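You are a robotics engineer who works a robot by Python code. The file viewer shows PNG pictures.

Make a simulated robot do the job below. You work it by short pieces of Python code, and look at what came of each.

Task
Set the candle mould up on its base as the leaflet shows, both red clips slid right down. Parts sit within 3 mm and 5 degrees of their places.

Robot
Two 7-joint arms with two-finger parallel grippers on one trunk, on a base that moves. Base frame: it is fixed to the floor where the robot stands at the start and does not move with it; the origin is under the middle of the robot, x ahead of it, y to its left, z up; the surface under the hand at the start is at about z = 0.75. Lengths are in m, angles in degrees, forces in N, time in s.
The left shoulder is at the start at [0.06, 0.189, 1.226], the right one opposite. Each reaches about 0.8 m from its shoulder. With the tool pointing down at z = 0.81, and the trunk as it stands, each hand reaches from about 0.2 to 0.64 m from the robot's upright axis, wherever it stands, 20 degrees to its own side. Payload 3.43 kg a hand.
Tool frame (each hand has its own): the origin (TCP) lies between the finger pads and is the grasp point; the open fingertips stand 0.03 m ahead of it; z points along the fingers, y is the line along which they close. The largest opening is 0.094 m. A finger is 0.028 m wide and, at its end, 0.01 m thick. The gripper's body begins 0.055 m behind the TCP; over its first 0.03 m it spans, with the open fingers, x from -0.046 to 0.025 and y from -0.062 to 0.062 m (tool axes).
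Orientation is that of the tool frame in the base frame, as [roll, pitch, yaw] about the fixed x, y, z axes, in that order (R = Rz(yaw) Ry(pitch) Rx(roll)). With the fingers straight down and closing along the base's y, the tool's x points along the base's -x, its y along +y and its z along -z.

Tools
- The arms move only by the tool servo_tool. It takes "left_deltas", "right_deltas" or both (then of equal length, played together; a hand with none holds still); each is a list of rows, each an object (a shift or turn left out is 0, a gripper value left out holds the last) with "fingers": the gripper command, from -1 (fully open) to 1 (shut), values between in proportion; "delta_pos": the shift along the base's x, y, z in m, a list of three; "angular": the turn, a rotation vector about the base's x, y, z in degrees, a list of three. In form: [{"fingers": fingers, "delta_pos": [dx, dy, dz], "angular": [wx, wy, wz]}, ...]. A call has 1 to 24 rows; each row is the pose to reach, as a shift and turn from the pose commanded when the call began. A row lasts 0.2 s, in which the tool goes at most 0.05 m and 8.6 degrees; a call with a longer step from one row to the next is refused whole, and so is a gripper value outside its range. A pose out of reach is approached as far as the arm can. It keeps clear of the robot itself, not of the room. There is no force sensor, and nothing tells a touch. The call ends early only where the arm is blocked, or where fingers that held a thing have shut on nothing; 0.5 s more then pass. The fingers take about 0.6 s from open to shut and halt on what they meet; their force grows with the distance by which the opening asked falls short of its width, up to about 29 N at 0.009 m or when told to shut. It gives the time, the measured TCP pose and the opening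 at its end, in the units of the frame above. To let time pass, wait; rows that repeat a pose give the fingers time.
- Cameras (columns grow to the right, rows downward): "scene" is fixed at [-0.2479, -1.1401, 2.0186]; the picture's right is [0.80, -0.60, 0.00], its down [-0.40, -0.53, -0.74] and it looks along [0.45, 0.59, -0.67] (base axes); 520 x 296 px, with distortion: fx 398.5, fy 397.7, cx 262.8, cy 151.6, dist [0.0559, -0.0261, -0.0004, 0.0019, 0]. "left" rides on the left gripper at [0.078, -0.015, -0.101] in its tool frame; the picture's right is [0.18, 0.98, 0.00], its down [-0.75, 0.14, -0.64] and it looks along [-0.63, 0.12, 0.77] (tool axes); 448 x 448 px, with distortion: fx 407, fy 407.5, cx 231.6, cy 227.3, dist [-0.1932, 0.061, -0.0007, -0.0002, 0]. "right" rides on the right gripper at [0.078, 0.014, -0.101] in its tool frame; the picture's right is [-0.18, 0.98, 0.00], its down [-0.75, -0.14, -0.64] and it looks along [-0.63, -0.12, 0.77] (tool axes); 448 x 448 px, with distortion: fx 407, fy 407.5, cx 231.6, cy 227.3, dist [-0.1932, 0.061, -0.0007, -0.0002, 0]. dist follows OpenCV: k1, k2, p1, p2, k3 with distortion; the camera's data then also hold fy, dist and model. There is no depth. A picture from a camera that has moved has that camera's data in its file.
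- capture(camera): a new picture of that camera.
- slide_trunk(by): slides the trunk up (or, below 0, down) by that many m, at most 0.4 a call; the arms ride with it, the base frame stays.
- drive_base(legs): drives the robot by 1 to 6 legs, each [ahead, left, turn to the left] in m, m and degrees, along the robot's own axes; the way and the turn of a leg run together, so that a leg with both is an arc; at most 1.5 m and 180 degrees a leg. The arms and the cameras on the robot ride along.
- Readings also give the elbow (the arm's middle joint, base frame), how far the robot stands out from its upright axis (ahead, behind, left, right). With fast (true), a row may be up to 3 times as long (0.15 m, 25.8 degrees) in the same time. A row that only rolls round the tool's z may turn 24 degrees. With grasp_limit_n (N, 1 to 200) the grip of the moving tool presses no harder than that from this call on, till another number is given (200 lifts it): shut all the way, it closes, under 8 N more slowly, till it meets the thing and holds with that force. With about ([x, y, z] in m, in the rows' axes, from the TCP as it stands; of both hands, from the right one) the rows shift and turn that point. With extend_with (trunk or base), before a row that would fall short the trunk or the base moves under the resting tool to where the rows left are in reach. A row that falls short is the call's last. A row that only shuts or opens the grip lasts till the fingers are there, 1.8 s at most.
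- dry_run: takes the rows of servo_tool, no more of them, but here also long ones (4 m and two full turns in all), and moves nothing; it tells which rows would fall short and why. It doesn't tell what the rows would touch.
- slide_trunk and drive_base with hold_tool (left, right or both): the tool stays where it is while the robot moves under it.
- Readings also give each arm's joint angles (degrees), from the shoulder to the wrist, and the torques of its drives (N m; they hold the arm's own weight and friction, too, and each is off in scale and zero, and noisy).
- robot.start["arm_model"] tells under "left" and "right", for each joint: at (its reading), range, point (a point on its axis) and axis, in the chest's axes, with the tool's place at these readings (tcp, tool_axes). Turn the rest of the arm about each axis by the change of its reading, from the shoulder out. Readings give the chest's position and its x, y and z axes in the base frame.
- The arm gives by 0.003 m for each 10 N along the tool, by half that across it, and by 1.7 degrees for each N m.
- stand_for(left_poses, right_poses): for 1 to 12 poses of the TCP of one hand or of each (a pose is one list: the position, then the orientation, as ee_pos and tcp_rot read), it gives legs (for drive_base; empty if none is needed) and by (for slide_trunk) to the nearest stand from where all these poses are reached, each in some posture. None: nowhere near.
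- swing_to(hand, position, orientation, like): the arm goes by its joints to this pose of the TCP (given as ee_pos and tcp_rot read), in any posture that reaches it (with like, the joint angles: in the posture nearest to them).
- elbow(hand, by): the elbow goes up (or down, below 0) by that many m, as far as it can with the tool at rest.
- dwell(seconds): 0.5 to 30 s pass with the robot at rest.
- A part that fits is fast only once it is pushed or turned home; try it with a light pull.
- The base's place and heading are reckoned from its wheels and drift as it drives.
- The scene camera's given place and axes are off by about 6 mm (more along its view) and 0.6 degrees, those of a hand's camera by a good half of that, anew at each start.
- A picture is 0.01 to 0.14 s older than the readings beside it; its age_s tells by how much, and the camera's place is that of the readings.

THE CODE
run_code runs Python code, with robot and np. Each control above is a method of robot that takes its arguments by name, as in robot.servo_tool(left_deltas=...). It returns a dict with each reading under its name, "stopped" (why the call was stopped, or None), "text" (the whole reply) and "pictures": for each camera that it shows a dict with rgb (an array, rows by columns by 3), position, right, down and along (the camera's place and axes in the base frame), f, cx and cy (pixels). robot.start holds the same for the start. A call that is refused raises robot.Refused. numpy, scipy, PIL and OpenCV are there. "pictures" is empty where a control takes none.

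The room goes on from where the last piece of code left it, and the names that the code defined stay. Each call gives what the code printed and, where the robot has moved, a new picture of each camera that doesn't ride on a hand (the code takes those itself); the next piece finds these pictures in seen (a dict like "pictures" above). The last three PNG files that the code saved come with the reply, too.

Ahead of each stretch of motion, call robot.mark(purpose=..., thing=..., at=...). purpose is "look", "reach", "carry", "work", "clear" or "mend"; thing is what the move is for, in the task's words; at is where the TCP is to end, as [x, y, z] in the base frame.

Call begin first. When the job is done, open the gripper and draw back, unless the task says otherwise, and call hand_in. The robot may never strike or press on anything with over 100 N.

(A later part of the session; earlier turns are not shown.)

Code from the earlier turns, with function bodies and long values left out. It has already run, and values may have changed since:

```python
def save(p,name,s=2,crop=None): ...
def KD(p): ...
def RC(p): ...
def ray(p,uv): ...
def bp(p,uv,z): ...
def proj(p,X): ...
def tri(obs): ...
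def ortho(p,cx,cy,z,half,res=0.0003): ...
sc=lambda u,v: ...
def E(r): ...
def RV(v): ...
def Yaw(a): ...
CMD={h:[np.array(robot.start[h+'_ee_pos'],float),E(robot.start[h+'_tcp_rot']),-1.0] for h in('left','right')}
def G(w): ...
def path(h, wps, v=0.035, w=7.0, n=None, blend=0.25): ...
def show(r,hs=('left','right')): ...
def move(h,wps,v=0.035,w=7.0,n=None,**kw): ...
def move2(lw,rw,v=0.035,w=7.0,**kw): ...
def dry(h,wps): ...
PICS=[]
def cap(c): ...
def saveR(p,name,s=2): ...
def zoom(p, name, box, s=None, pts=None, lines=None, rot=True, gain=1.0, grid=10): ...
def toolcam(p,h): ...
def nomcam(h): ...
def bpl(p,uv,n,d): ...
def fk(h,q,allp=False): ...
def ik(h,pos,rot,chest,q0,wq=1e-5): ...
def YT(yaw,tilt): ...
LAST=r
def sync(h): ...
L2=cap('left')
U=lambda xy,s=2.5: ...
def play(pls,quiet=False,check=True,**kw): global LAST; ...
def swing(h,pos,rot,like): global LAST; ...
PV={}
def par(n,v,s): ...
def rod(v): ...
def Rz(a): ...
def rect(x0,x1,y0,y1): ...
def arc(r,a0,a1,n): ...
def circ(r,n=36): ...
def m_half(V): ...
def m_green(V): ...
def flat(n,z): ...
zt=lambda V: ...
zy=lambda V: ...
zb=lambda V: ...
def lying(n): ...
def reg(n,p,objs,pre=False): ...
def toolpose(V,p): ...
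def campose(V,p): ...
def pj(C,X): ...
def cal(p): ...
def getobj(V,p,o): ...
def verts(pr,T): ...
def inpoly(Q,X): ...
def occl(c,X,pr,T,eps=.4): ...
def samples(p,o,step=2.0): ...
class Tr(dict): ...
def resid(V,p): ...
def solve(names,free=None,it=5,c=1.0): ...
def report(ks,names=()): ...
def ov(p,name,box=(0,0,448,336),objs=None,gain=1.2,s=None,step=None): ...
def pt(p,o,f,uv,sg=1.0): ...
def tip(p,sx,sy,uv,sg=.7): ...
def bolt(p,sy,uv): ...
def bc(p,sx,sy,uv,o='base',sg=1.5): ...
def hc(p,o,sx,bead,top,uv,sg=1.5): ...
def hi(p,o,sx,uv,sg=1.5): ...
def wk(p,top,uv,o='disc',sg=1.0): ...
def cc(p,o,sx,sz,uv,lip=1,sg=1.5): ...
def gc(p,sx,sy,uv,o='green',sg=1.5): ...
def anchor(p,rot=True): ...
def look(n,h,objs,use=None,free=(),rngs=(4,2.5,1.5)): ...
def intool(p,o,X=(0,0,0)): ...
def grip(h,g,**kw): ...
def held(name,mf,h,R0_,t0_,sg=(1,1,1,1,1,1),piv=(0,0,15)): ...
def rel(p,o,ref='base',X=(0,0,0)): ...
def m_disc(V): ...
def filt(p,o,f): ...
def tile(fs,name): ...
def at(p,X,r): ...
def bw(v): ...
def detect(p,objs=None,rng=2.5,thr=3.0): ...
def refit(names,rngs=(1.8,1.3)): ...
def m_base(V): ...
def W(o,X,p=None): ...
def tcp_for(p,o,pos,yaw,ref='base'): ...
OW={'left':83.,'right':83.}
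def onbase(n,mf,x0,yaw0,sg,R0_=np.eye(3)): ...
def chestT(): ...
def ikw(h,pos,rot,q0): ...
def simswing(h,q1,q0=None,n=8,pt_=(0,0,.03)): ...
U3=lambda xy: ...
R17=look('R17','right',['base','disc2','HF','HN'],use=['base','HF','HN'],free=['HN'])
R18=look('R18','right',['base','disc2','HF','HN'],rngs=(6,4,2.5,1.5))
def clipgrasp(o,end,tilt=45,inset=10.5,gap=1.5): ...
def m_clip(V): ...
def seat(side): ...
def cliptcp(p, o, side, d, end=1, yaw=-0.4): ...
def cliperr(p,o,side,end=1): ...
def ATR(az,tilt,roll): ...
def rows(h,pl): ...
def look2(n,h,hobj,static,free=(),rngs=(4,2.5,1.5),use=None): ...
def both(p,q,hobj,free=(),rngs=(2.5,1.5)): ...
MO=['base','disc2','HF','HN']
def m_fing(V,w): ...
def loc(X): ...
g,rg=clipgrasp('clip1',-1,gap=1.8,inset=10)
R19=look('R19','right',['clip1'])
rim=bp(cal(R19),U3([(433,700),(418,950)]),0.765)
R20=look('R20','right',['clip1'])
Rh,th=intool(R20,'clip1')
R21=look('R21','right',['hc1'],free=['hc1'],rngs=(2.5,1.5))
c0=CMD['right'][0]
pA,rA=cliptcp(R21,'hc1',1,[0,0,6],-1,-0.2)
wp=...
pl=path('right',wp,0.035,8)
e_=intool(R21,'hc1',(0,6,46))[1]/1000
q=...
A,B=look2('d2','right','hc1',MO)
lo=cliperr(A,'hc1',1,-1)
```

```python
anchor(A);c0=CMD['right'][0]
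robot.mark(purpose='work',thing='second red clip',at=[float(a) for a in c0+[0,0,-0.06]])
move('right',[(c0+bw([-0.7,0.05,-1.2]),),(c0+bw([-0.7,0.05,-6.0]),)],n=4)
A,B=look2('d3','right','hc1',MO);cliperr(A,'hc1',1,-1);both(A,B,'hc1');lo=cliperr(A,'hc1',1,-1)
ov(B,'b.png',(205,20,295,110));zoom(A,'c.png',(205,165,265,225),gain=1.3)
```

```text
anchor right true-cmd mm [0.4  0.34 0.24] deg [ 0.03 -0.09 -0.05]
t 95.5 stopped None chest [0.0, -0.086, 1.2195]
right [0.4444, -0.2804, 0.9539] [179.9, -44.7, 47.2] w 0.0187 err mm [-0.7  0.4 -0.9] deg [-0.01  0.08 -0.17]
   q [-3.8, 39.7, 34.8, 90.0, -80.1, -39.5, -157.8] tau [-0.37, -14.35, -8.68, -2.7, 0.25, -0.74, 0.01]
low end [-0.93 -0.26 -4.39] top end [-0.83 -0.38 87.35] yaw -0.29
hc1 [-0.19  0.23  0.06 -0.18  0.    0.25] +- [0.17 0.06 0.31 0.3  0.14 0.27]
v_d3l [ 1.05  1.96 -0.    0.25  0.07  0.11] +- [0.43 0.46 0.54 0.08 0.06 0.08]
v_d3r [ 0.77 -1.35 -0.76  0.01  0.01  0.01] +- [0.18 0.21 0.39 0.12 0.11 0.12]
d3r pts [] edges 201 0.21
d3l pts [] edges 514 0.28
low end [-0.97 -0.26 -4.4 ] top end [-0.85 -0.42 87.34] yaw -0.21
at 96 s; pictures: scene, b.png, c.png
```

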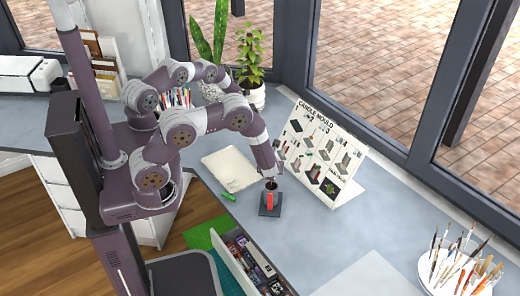

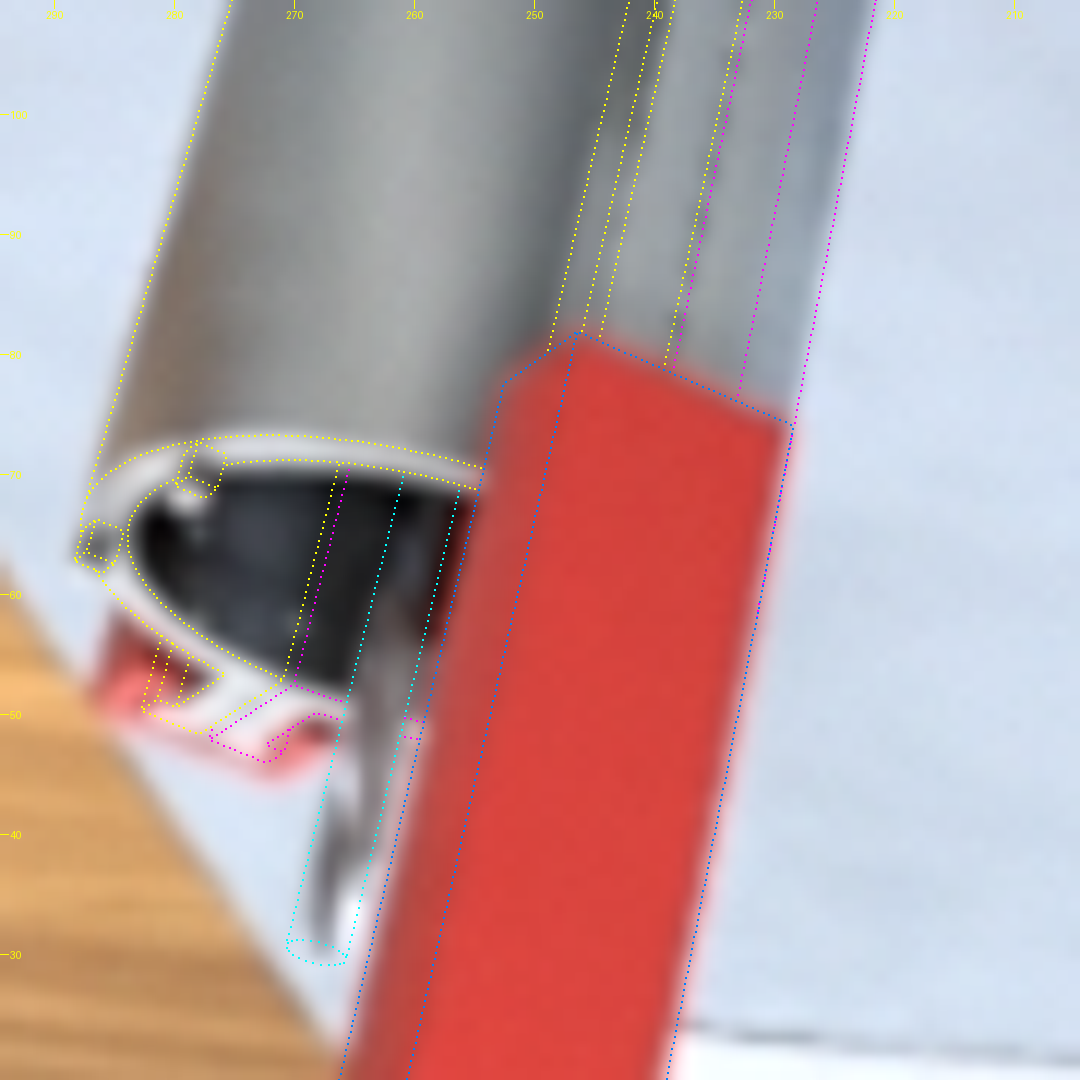

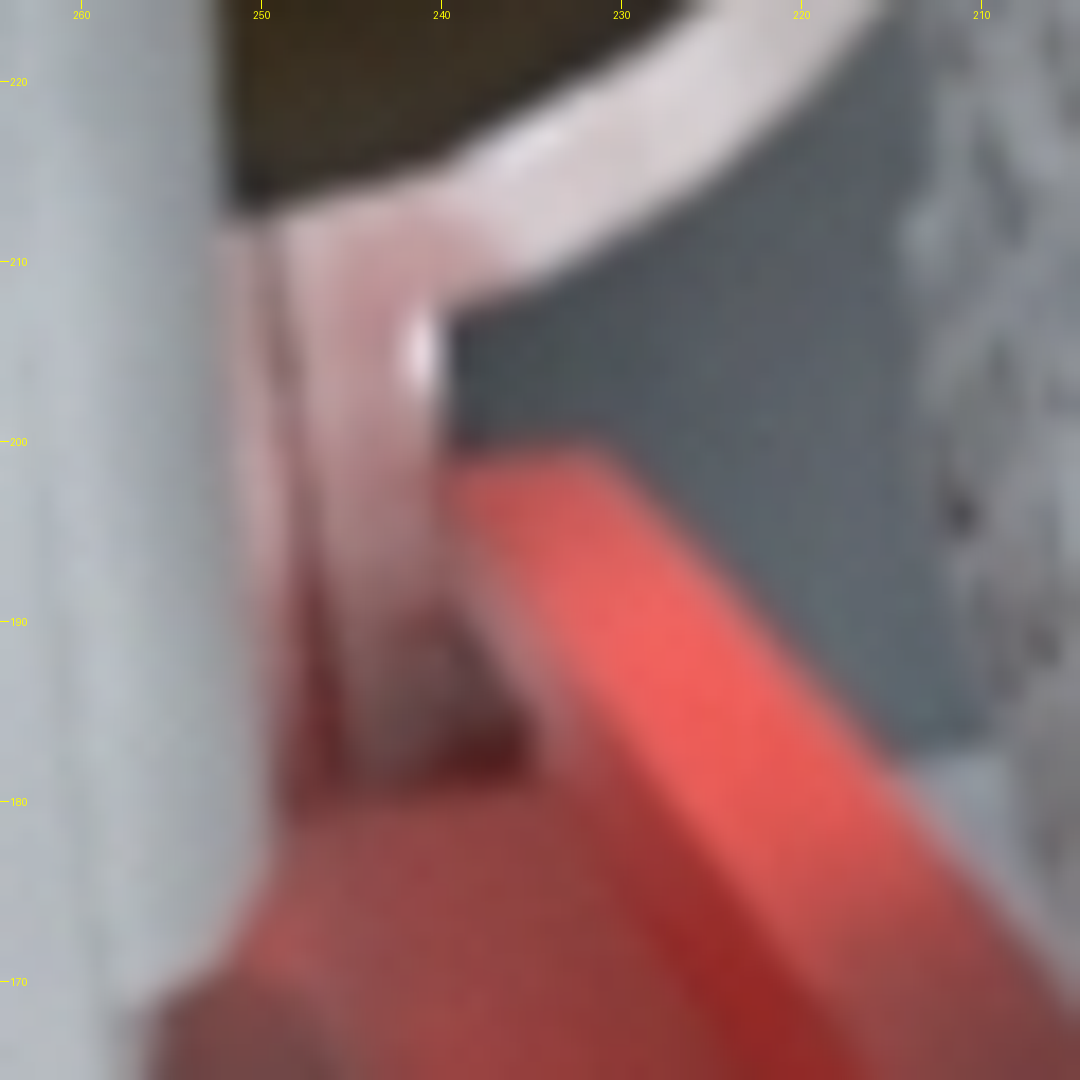

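```python
anchor(A);c0,r0=CMD['right'][:2]
cz=loc(c0+r0.apply([-.014,0,.030]));dz=cz[2]-(seat(1)[0][2]+2.5);print(cz,dz)
move('right',[(c0+bw([0.5,0.25,-10]),),(c0+bw([0.6,0.25,-dz]),)],v=0.009)
A,B=look2('d4','right','hc1',MO);both(A,B,'hc1');lo=cliperr(A,'hc1',1,-1)
assert lo[2]<-55 and np.abs(lo[:2]).max()<2
anchor(A)
grip('right',G(0.026));OW['right']=26.
onbase('CA',m_clip,[46.5,-1.0,53.6],90,[1,1,10,.4,.4,2])
B=reg('d5l',cap('left'),MO+['CA','CB']);detect(B,['base'],rng=3);solve(['d5l'],free=['v_'])
ov(B,'b.png',(160,0,320,210));saveR(cap('right'),'a.png',2)
```

```text
anchor right true-cmd mm [-0.36 -0.77 -0.83] deg [ 0.06  0.11 -0.13]
[ 24.1503  -1.3232 157.1931] 55.05896615539723
t 97.6 stopped None chest [0.0001, -0.086, 1.2195]
right [0.4451, -0.2792, 0.899] [179.9, -44.7, 47.2] w 0.0187 err mm [0.1 1.7 0.1] deg [-0.07 -0.03 -0.04]
   q [-4.0, 48.4, 37.7, 82.1, -75.7, -40.2, -163.5] tau [-0.27, -15.09, -8.44, -2.64, 0.21, -0.83, 0.0]
hc1 [-0.15  0.23  0.09 -0.16  0.3   0.2 ] +- [0.18 0.06 0.31 0.32 0.39 0.29]
v_d4l [ 1.18  1.92 -0.13  0.22  0.04  0.08] +- [0.44 0.5  0.56 0.08 0.07 0.09]
v_d4r [-0.21 -0.98 -1.13  0.29  0.1   0.14] +- [0.09 0.12 0.41 0.07 0.07 0.11]
d4r pts [] edges 241 0.27
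d4l pts [] edges 446 0.22
low end [  0.53   1.12 -60.23] top end [-0.07  0.61 31.51] yaw 0.01
anchor right true-cmd mm [-0.38  0.6  -0.86] deg [0.27 0.07 0.18]
t 98.4 stopped None chest [0.0001, -0.086, 1.2195]
right [0.4452, -0.2796, 0.8992] [179.8, -44.8, 47.3] w 0.0255 err mm [0.6 0.7 1.1] deg [-0.31 -0.22 -0.2 ]
   q [-3.9, 48.3, 37.7, 82.1, -75.6, -40.3, -163.6] tau [-0.25, -14.37, -8.47, -2.36, 0.13, -0.8, 0.04]
at 98 s; pictures: scene, b.png, a.png
```

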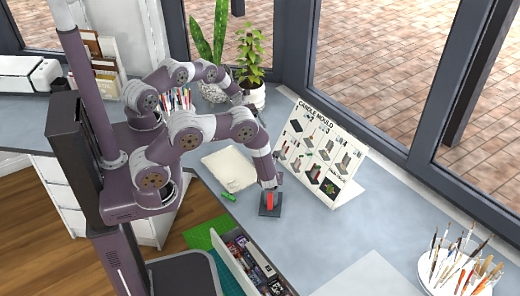

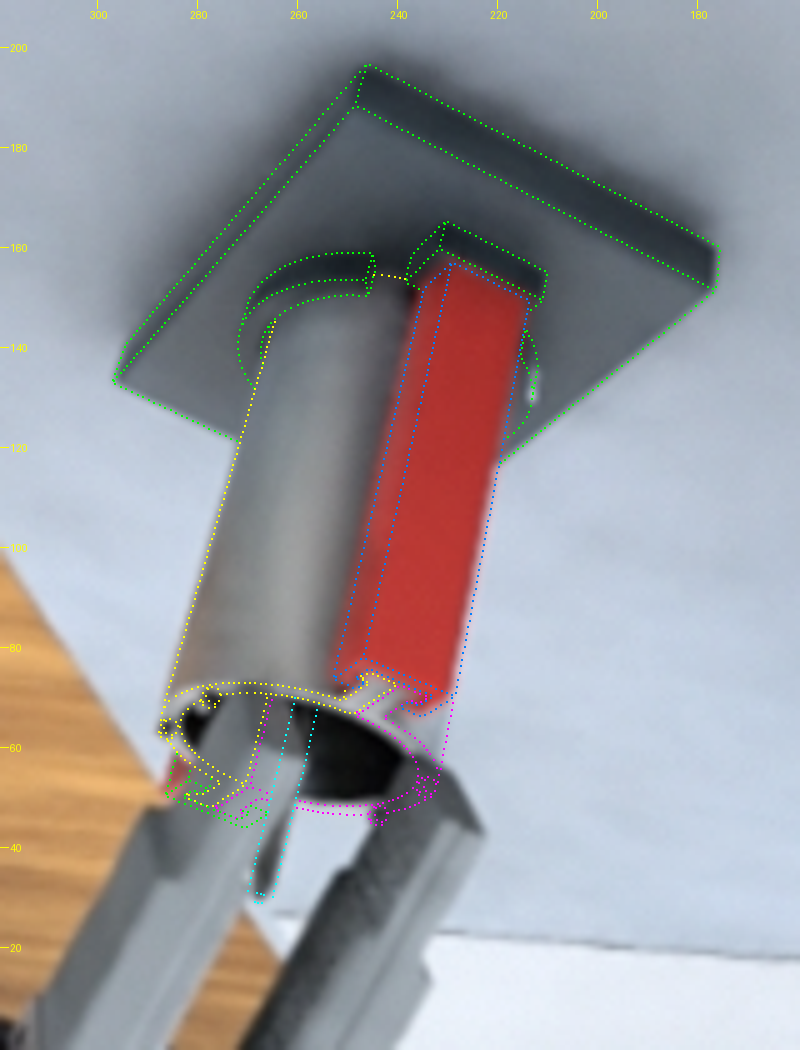

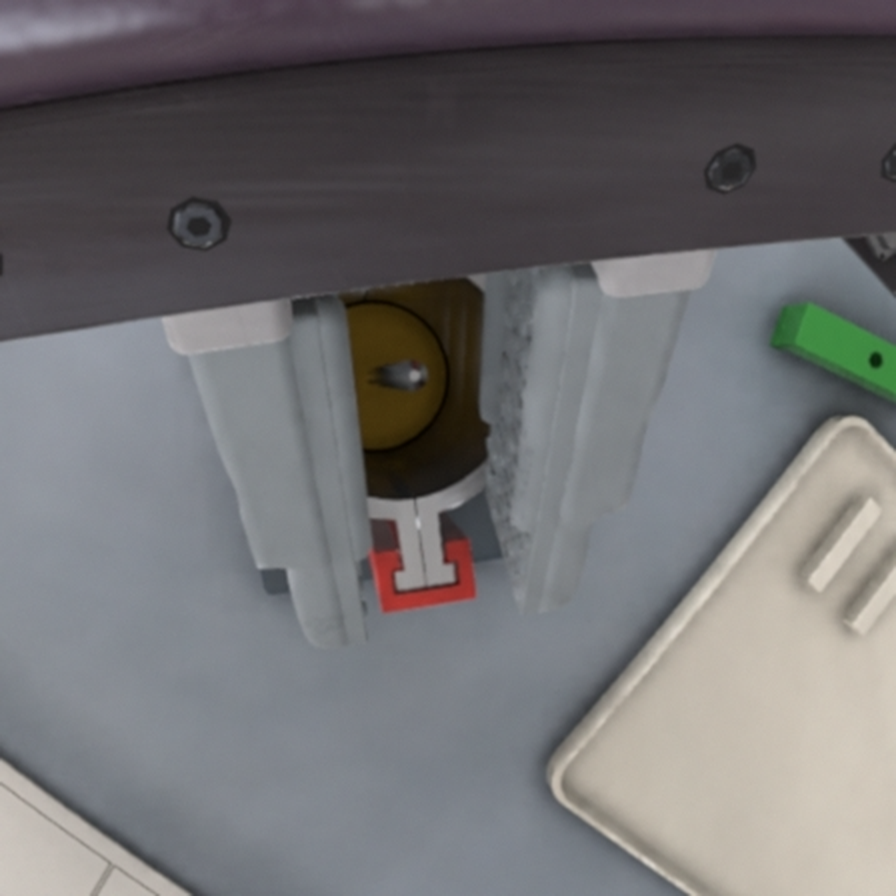

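```python
MO2=MO+['CA','CB']
R22=reg('R22',cap('right'),MO2+['green']);R22['use']=['HF','HN','green']
for rng in(3,1.5):detect(R22,rng=rng);solve(['R22'],free=['v_'])
def greengrasp(off=19.5,depth=10.5,tilt=13):
    R=YT(PV['green'][2]+180,tilt);return W('green',[off,0,-depth])-R.apply([.014,0,.030]),R
g,rg=greengrasp();print(g)
def fout(g,rg,w): return [g+rg.apply(np.array([[.014,s*(w/2),.03],[.014,s*(w/2+.011),.03],[-.014,s*(w/2+.011),.03],[-.014,s*w/2,.03],[.014,s*w/2,.03]])) for s in(1,-1)]
zoom(cal(L2),'a.png',(160,50,290,160),lines=fout(g,rg,.027));zoom(cal(R17),'b.png',(170,170,280,270),lines=fout(g,rg,.027))
c0,r0=CMD['right'][:2];up=c0+[-0.06,0.055,0.07]
q0,e=ikw('right',up,r0,LAST['right_joint angles']);print(q0,e)
hv=g+[0,0,0.07]
q,e=ikw('right',hv,rg,[-35,55,10,105,70,15,-150]);print(q,e);simswing('right',q,q0)
print(ikw('right',g,rg,q),ikw('right',[0.445,-0.3,0.9],YT(137,13),q))
```

```text
[ 0.3186 -0.1663  0.7893]
[ -10.5491   24.352    49.6419   97.8774  -65.0319  -40.6363 -168.9047] 3.2477227303705993e-06
[ -32.0139   54.7171   18.5929  101.8551   63.4886   14.4341 -158.8532] 6.15387905988737e-08
0.0 tip [ 0.3989 -0.2097  0.9468] cam [ 0.3742 -0.2374  1.0946] wrist [ 0.287  -0.3321  1.1133]
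0.12 tip [ 0.4197 -0.2342  0.9272] cam [ 0.4028 -0.2507  1.0778] wrist [ 0.2965 -0.3191  1.1084]
0.25 tip [ 0.4253 -0.2557  0.9072] cam [ 0.4213 -0.2666  1.0592] wrist [ 0.3051 -0.3052  1.103 ]
0.38 tip [ 0.4174 -0.2697  0.8876] cam [ 0.4288 -0.2819  1.0391] wrist [ 0.3127 -0.2907  1.097 ]
0.5 tip [ 0.3993 -0.2727  0.8695] cam [ 0.4258 -0.2935  1.0181] wrist [ 0.3192 -0.2755  1.0904]
0.62 tip [ 0.3754 -0.2626  0.8539] cam [ 0.4137 -0.2986  0.997 ] wrist [ 0.3245 -0.2597  1.0833]
0.75 tip [ 0.3505 -0.2393  0.8417] cam [ 0.3948 -0.2953  0.9765] wrist [ 0.3286 -0.2435  1.0757]
0.88 tip [ 0.3296 -0.204   0.8337] cam [ 0.3721 -0.2825  0.9573] wrist [ 0.3314 -0.2269  1.0676]
1.0 tip [ 0.3165 -0.1599  0.8301] cam [ 0.349  -0.2603  0.9402] wrist [ 0.3328 -0.2102  1.0591]
(array([ -32.0057,   63.8514,   25.8644,   87.6412,   71.6047,   13.5958, -167.2261]), np.float64(3.1848476441811473e-06)) (array([ -14.3327,   67.1982,    3.8469,   74.3112,   10.7405,   45.8768, -150.9386]), np.float64(4.424666660395771e-06))
at 98 s; pictures: a.png, b.png
```

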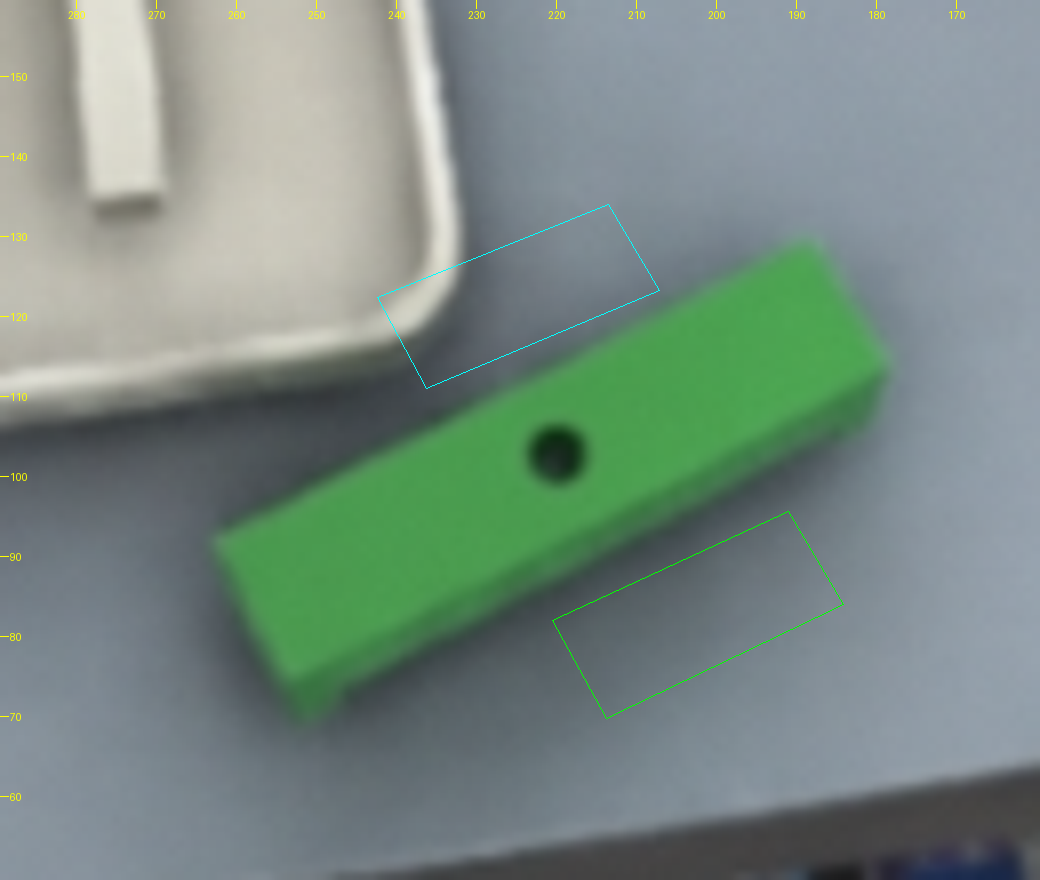

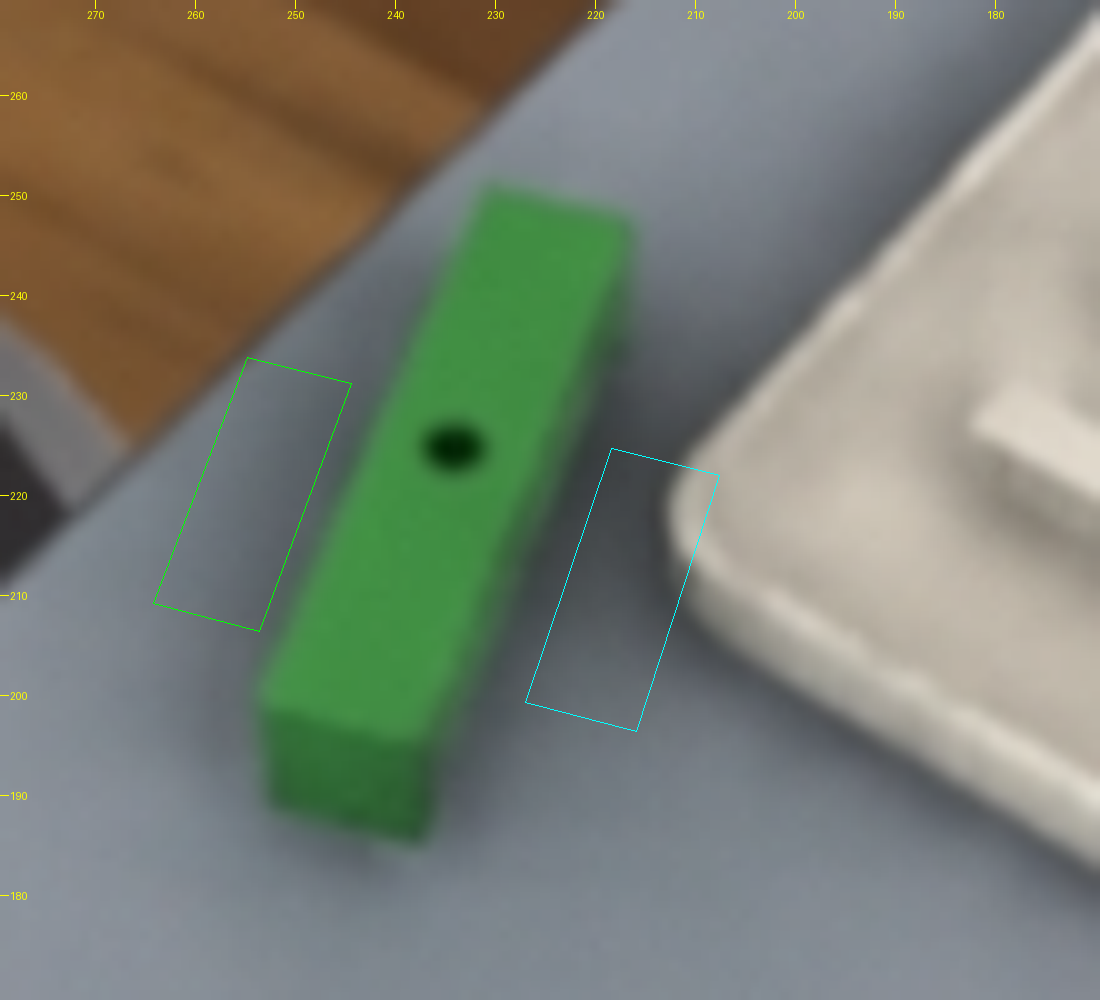

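```python
def greengrasp(off=7.0,depth=10.5,tilt=-16):
    R=YT(PV['green'][2]+180,tilt);return W('green',[off,0,-depth])-R.apply([-.014,0,.030]),R
g,rg=greengrasp();print(g)
zoom(cal(L2),'a.png',(160,50,290,160),lines=fout(g+[0,0,.004],rg,.027),s=6);zoom(cal(R17),'b.png',(170,170,280,270),lines=fout(g+[0,0,.004],rg,.027),s=6)
c0,r0=CMD['right'][:2];up=c0+[-0.015,0.02,0.075]
q0,e=ikw('right',up,r0,LAST['right_joint angles']);print(q0,e)
hv=g+[0,0,0.085]
q,e=ikw('right',hv,rg,[-35,45,20,105,-70,15,-25]);print(q,e);simswing('right',q,q0)
print(ikw('right',g,rg,q),ikw('right',[0.444,-0.298,0.89],YT(137,-16),q))
```

```text
[ 0.3185 -0.1659  0.7897]
[  -6.1326   36.8858   31.8018   98.0843  -75.392   -39.6804 -161.0381] 4.672527379977065e-07
[-48.8587  51.7526  20.2406 101.0439 -57.1947  18.7238 -22.9211] 2.851378240257136e-07
0.0 tip [ 0.4439 -0.2447  0.9518] cam [ 0.4191 -0.2724  1.0996] wrist [ 0.332  -0.3671  1.1183]
0.12 tip [ 0.4359 -0.2274  0.9276] cam [ 0.4376 -0.2581  1.077 ] wrist [ 0.3392 -0.3351  1.1128]
0.25 tip [ 0.4247 -0.2124  0.906 ] cam [ 0.4476 -0.2474  1.0526] wrist [ 0.3432 -0.3025  1.1072]
0.38 tip [ 0.4108 -0.1999  0.8872] cam [ 0.4482 -0.2402  1.0294] wrist [ 0.344  -0.2696  1.1015]
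0.5 tip [ 0.3949 -0.1901  0.8716] cam [ 0.4396 -0.2356  1.0101] wrist [ 0.3417 -0.2367  1.0957]
0.62 tip [ 0.3775 -0.1827  0.8595] cam [ 0.4224 -0.2321  0.9966] wrist [ 0.3361 -0.2042  1.0898]
0.75 tip [ 0.359  -0.1778  0.851 ] cam [ 0.398  -0.2279  0.9897] wrist [ 0.3274 -0.1724  1.0839]
0.88 tip [ 0.3401 -0.1749  0.8465] cam [ 0.3676 -0.2212  0.9891] wrist [ 0.3157 -0.1416  1.0778]
1.0 tip [ 0.321  -0.1738  0.8458] cam [ 0.333  -0.2108  0.9932] wrist [ 0.301  -0.1121  1.0717]
(array([-48.8722,  64.1964,  26.3819,  85.7865, -66.2494,  17.1431, -13.3926]), np.float64(5.159493828084205e-07)) (array([-23.2671,  60.2648,   5.5185,  96.5104, -59.927 ,  13.406 , -75.7072]), np.float64(1.1015451266276554e-05))
at 98 s; pictures: a.png, b.png
```

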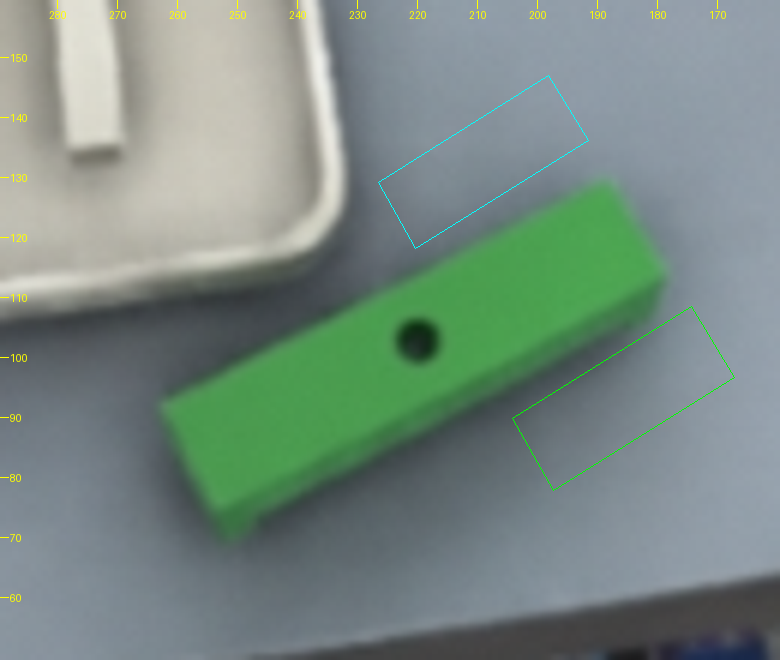

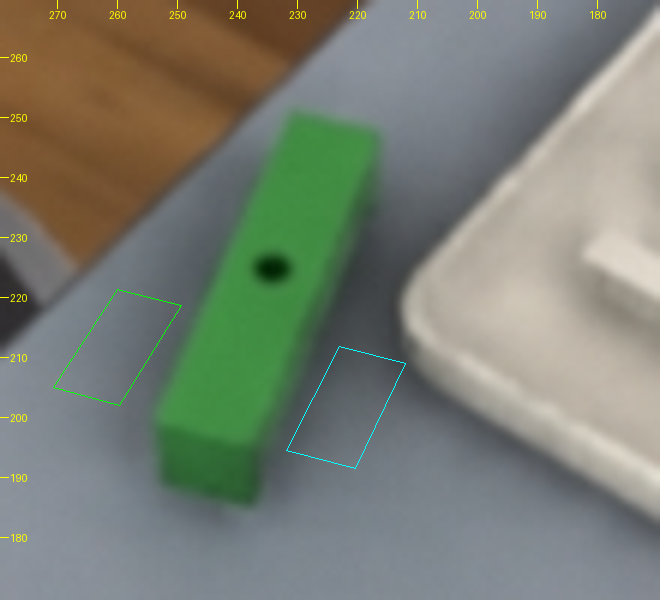

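```python
robot.mark(purpose='clear',thing='second red clip',at=[float(a) for a in c0+[-0.035,0.06,0.085]])
move('right',[(c0+[0,0,0.05],),(c0+[-0.035,0.06,0.085],r0*RV([0,0,15]))])
robot.mark(purpose='reach',thing='green wick bar',at=[float(a) for a in g])
hv=g+[0,0,0.10]
swing('right',hv,rg,q)
R23=look('R23','right',['green']);print(intool(R23,'green',(7,0,-10.5)))
ov(R23,'a.png')
L14=look('L14','left',MO2,use=['base','HF','HN','CA','disc2'])
ov(L14,'b.png',(160,0,320,210))
```

```text
t 100.0 stopped None chest [-0.0002, -0.0856, 1.2195]
right [0.4097, -0.2195, 0.9856] [-166.0, -42.7, 26.8] w 0.0255 err mm [0.1 0.8 2.5] deg [-0.58 -0.08 -0.15]
   q [-12.7, 28.0, 39.7, 100.9, -65.9, -38.5, -150.1] tau [0.03, -11.55, -8.75, -2.66, 0.04, -0.87, 0.06]
t 102.4 stopped None chest [-0.0011, -0.0844, 1.2226]
right [0.3189, -0.1661, 0.8886] [-179.7, -16.2, -72.3] w 0.0255 err mm [ 0.4 -0.2 -1.1] deg [-0.1  -0.34 -0.12]
   q [-48.9, 43.5, 31.2, 95.6, -51.7, 20.3, -28.6] tau [-0.31, -13.04, -8.09, -1.45, -0.04, 0.38, -0.01]
v_R23 [ 0.11  0.79 -1.65  0.02 -0.02  0.06] +- [0.27 0.33 0.68 0.12 0.12 0.11]
R23 pts [] edges 151 0.34
true-cmd mm [-0.35  0.56 -1.34] deg [-0.01 -0.33 -0.11]
(array([[ 0.9607, -0.0033,  0.2776],
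       [-0.0019, -1.    , -0.0055],
       [ 0.2776,  0.0047, -0.9607]]), array([-40.8263,   0.5615, 124.9288]))
v_L14 [ 2.06  1.57  0.07  0.17  0.07 -0.03] +- [0.43 0.46 0.45 0.08 0.06 0.08]
L14 pts [] edges 472 0.31
true-cmd mm [0.58 0.58 0.44] deg [-0.   -0.1   0.38]
at 102 s; pictures: scene, a.png, b.png
```

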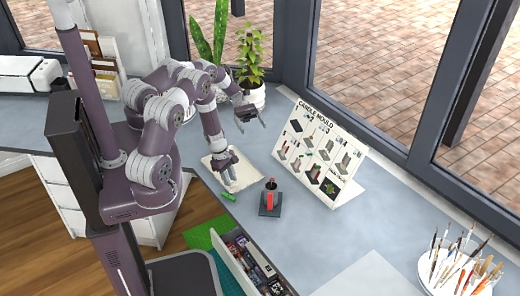

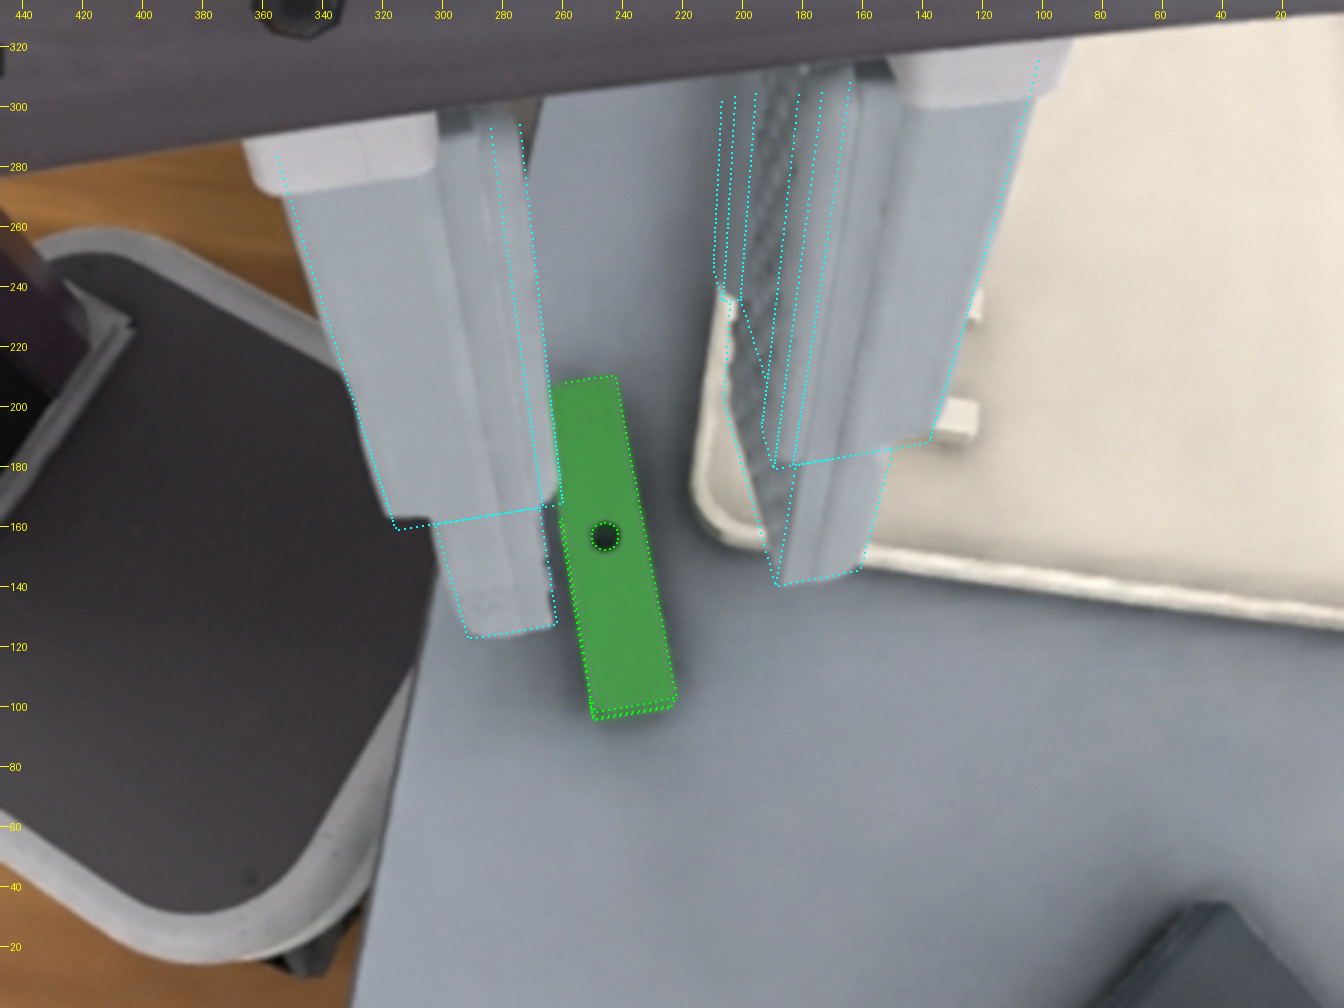

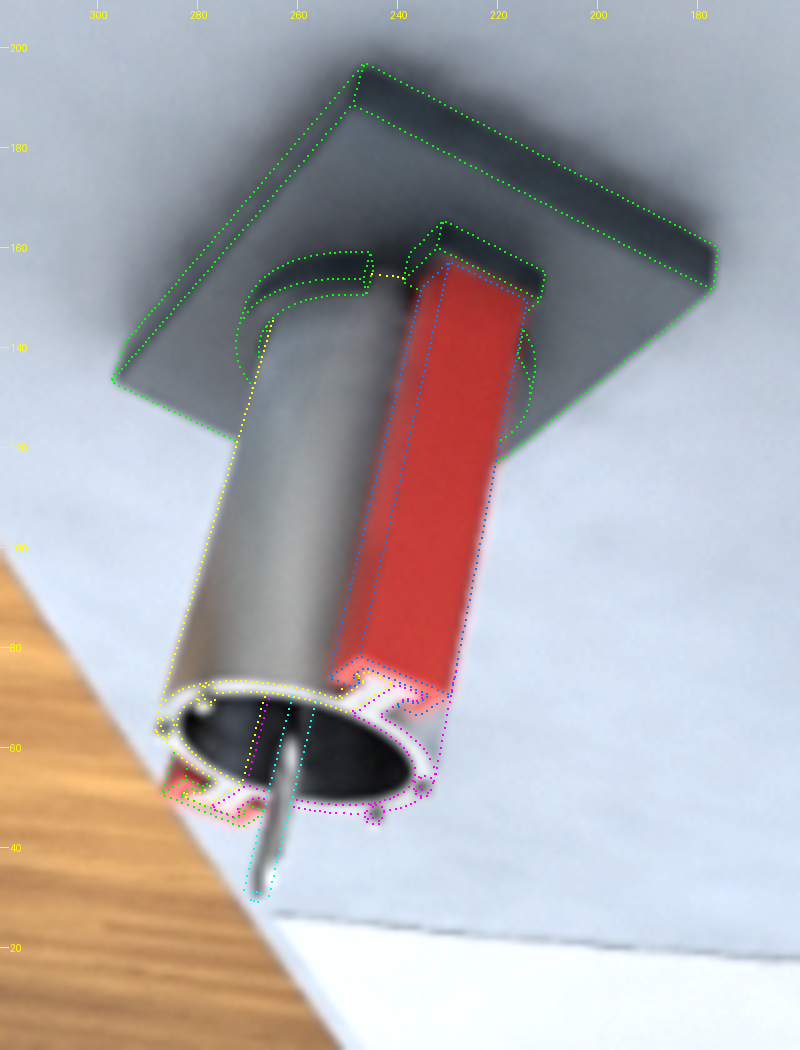

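```python
anchor(R23)
g,rg=greengrasp(depth=9.8)
move('right',[(g+[0,0,0.05],rg),(g,)],v=0.024)
R24=look('R24','right',['green']);e=intool(R24,'green',(7,0,-9.8))[1]-[-14,0,30];print(e)
assert np.abs(e).max()<2
Rh,th=intool(R24,'green');held('hg',m_green,'right',Rh,th,(.4,.7,.3,.7,.5,.7),piv=(0,0,26))
anchor(R24)
grip('right',1.0);OW['right']=15.6
R25=look('R25','right',['hg'],free=['hg'],rngs=(2.5,1.5))
ov(R24,'a.png',(140,100,330,300));ov(R25,'b.png',(140,100,330,300))
```

```text
anchor right true-cmd mm [-0.35  0.56 -1.34] deg [-0.01 -0.33 -0.11]
t 104.1 stopped None chest [-0.001, -0.0844, 1.2226]
right [0.3183, -0.1658, 0.7929] [179.9, -15.6, -71.9] w 0.0255 err mm [-0.2  0.1  2.5] deg [0.35 0.22 0.17]
   q [-48.6, 59.2, 36.6, 78.3, -59.4, 17.9, -20.8] tau [-0.56, -14.38, -7.11, -1.65, -0.16, 0.26, 0.04]
v_R24 [ 0.28 -0.12 -1.67 -0.01 -0.02 -0.14] +- [0.08 0.15 0.32 0.13 0.13 0.1 ]
R24 pts [] edges 145 0.23
true-cmd mm [0.45 0.03 0.96] deg [ 0.32  0.22 -0.06]
[-0.1749  0.3796  0.9825]
anchor right true-cmd mm [0.45 0.03 0.96] deg [ 0.32  0.22 -0.06]
t 104.7 stopped None chest [-0.0011, -0.0843, 1.2226]
right [0.3185, -0.1659, 0.7927] [179.8, -15.8, -72.0] w 0.0148 err mm [-0.4  0.   1.4] deg [-0.18  0.03  0.1 ]
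   q [-48.6, 59.3, 36.5, 78.2, -59.4, 18.0, -20.9] tau [-0.04, -14.59, -6.89, -1.37, -0.17, 0.32, 0.07]
hg [-0.24 -0.12 -0.16  0.06 -0.18  0.24] +- [0.16 0.21 0.26 0.62 0.33 0.37]
v_R25 [-0.  0.  0.  0.  0.  0.] +- [0.9  0.9  0.9  0.13 0.13 0.13]
R25 pts [] edges 46 0.17
true-cmd mm [ 0.06 -0.05  0.97] deg [-0.21 -0.01  0.07]
at 105 s; pictures: scene, a.png, b.png
```

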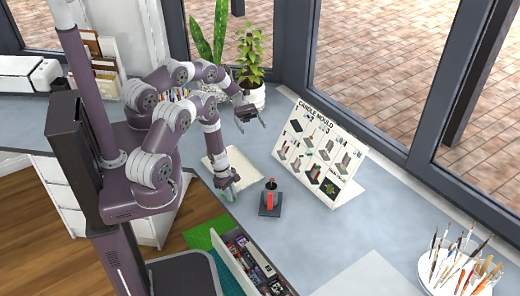

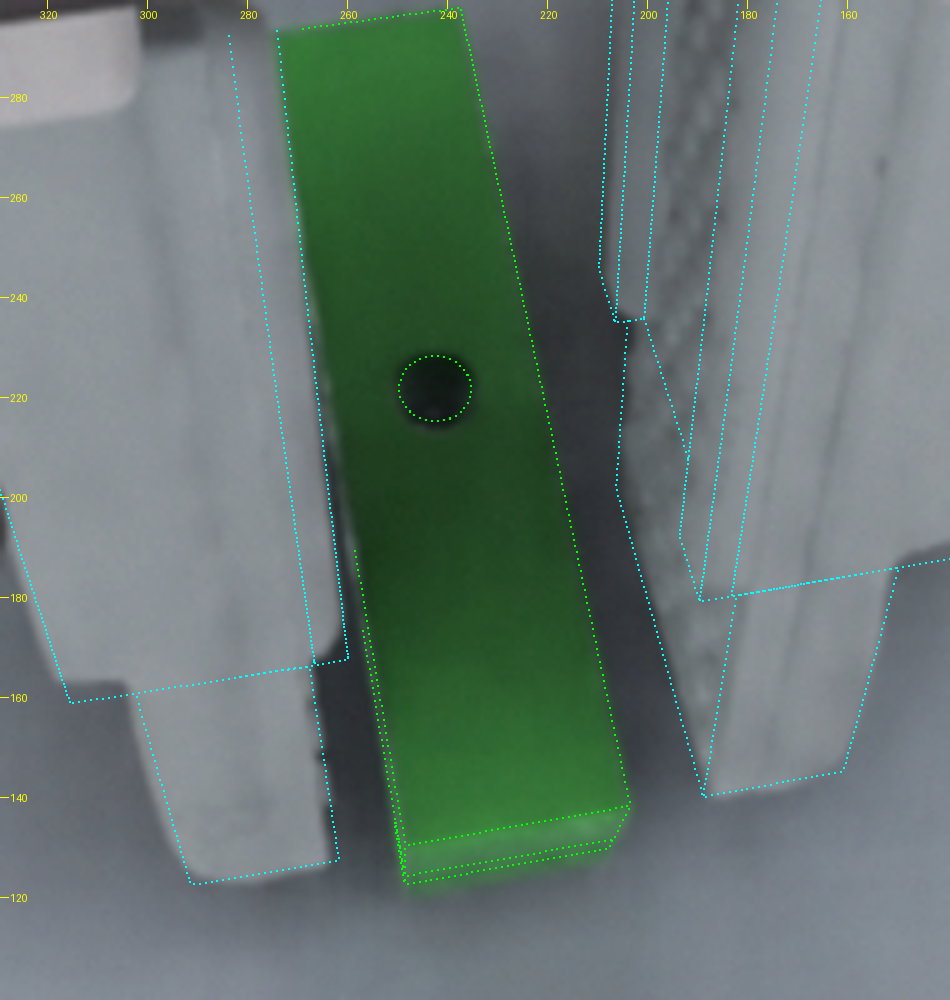

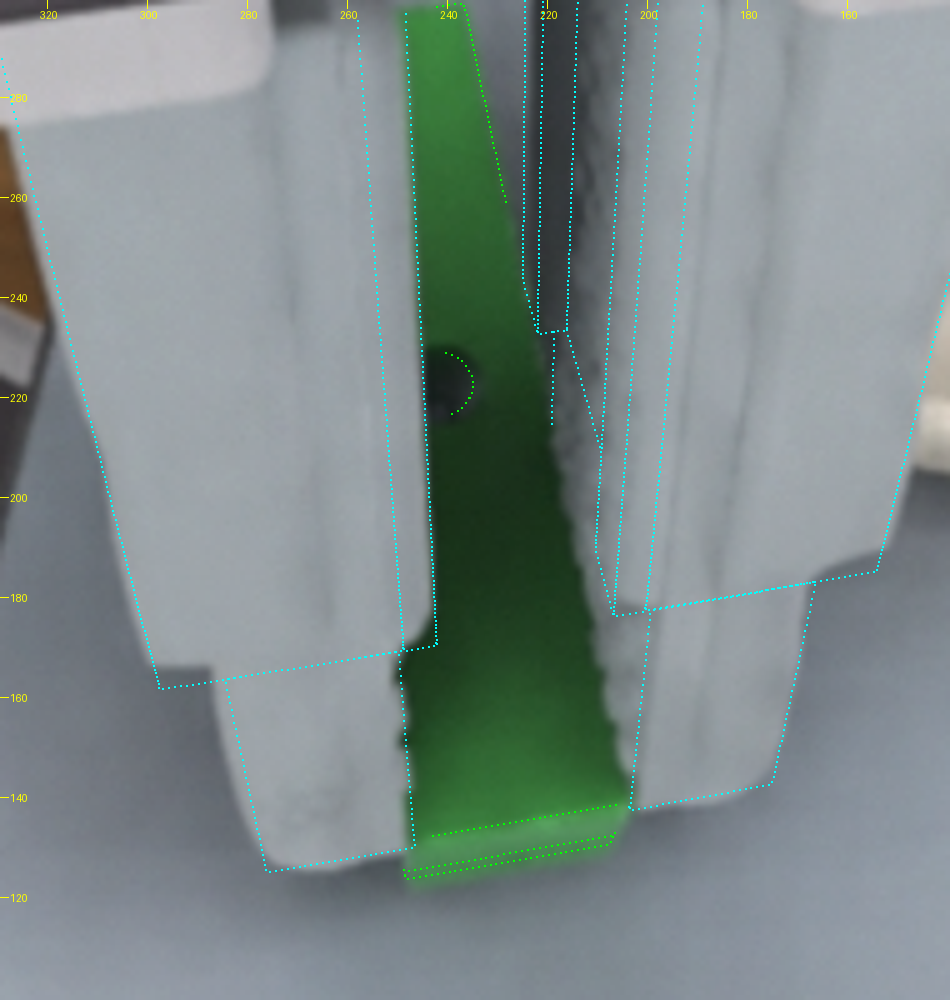

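```python
L15=[p for p in PICS if p['cam']=='left' and abs(p['left_pose'][2]-0.0258)<1e-3][0]
reg('L15',L15,MO+['CB']);L15['use']=['HF','HN','CB','base']
R22['use']=['HF','HN','CA','green']
for rng in(3,1.5):
    for p in(L15,R22):detect(p,rng=rng)
    solve(['L15','R22'],free=['v_','CA','CB'])
X,res=tri([(cal(R22),U((415,373),2)),(cal(L15),U((428,381),2)),(cal(R18),U3((756,272))),(cal(R17),U3((741,728)))]);WT=loc(X);print(WT,res,PV['CA'],PV['CB'])
c0,r0=CMD['right'][:2]
pG,rG=tcp_for(R25,'hg',(WT[0],WT[1],WT[2]+12+5),-90.2)
robot.mark(purpose='carry',thing='green wick bar',at=[float(a) for a in pG-[0,0,.036]])
move('right',[(c0+[0,0,0.035],),(c0+[0.025,-0.03,0.11],YT(116,-16)),(pG+[-0.035,0.03,0.012],YT(134,-16)),(pG+[-0.006,0.005,0.008],rG),(pG,)],v=0.028)
A,B=look2('g1','right','hg',MO2);print(rel(A,'hg',X=(0,0,-12))[0]-WT)
ov(A,'a.png');ov(B,'b.png',(190,0,330,110))
```

```text
[  0.0673  -0.7849 131.0335] [array([-0.0835, -1.4736]), array([-0.1184, -0.3889]), array([0.3624, 0.0772]), array([ 0.439 , -0.4616])] [46.4597 -1.0579 54.7624 -0.0195 -0.066  -0.6725] [-44.997   -0.9246  53.1105   0.2089  -0.0753  -0.2664]
t 107.6 stopped None chest [-0.0002, -0.0853, 1.2227]
right [0.4456, -0.2984, 0.9376] [179.5, -16.2, -42.7] w 0.0148 err mm [0.7 0.5 0.2] deg [-0.44 -0.12  0.08]
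   q [-23.4, 51.5, 8.2, 98.1, -46.9, 16.6, -89.4] tau [-0.76, -15.47, -8.75, -2.91, -0.2, 0.04, 0.06]
[-0.3273 -0.3351  5.0165]
at 108 s; pictures: scene, a.png, b.png
```

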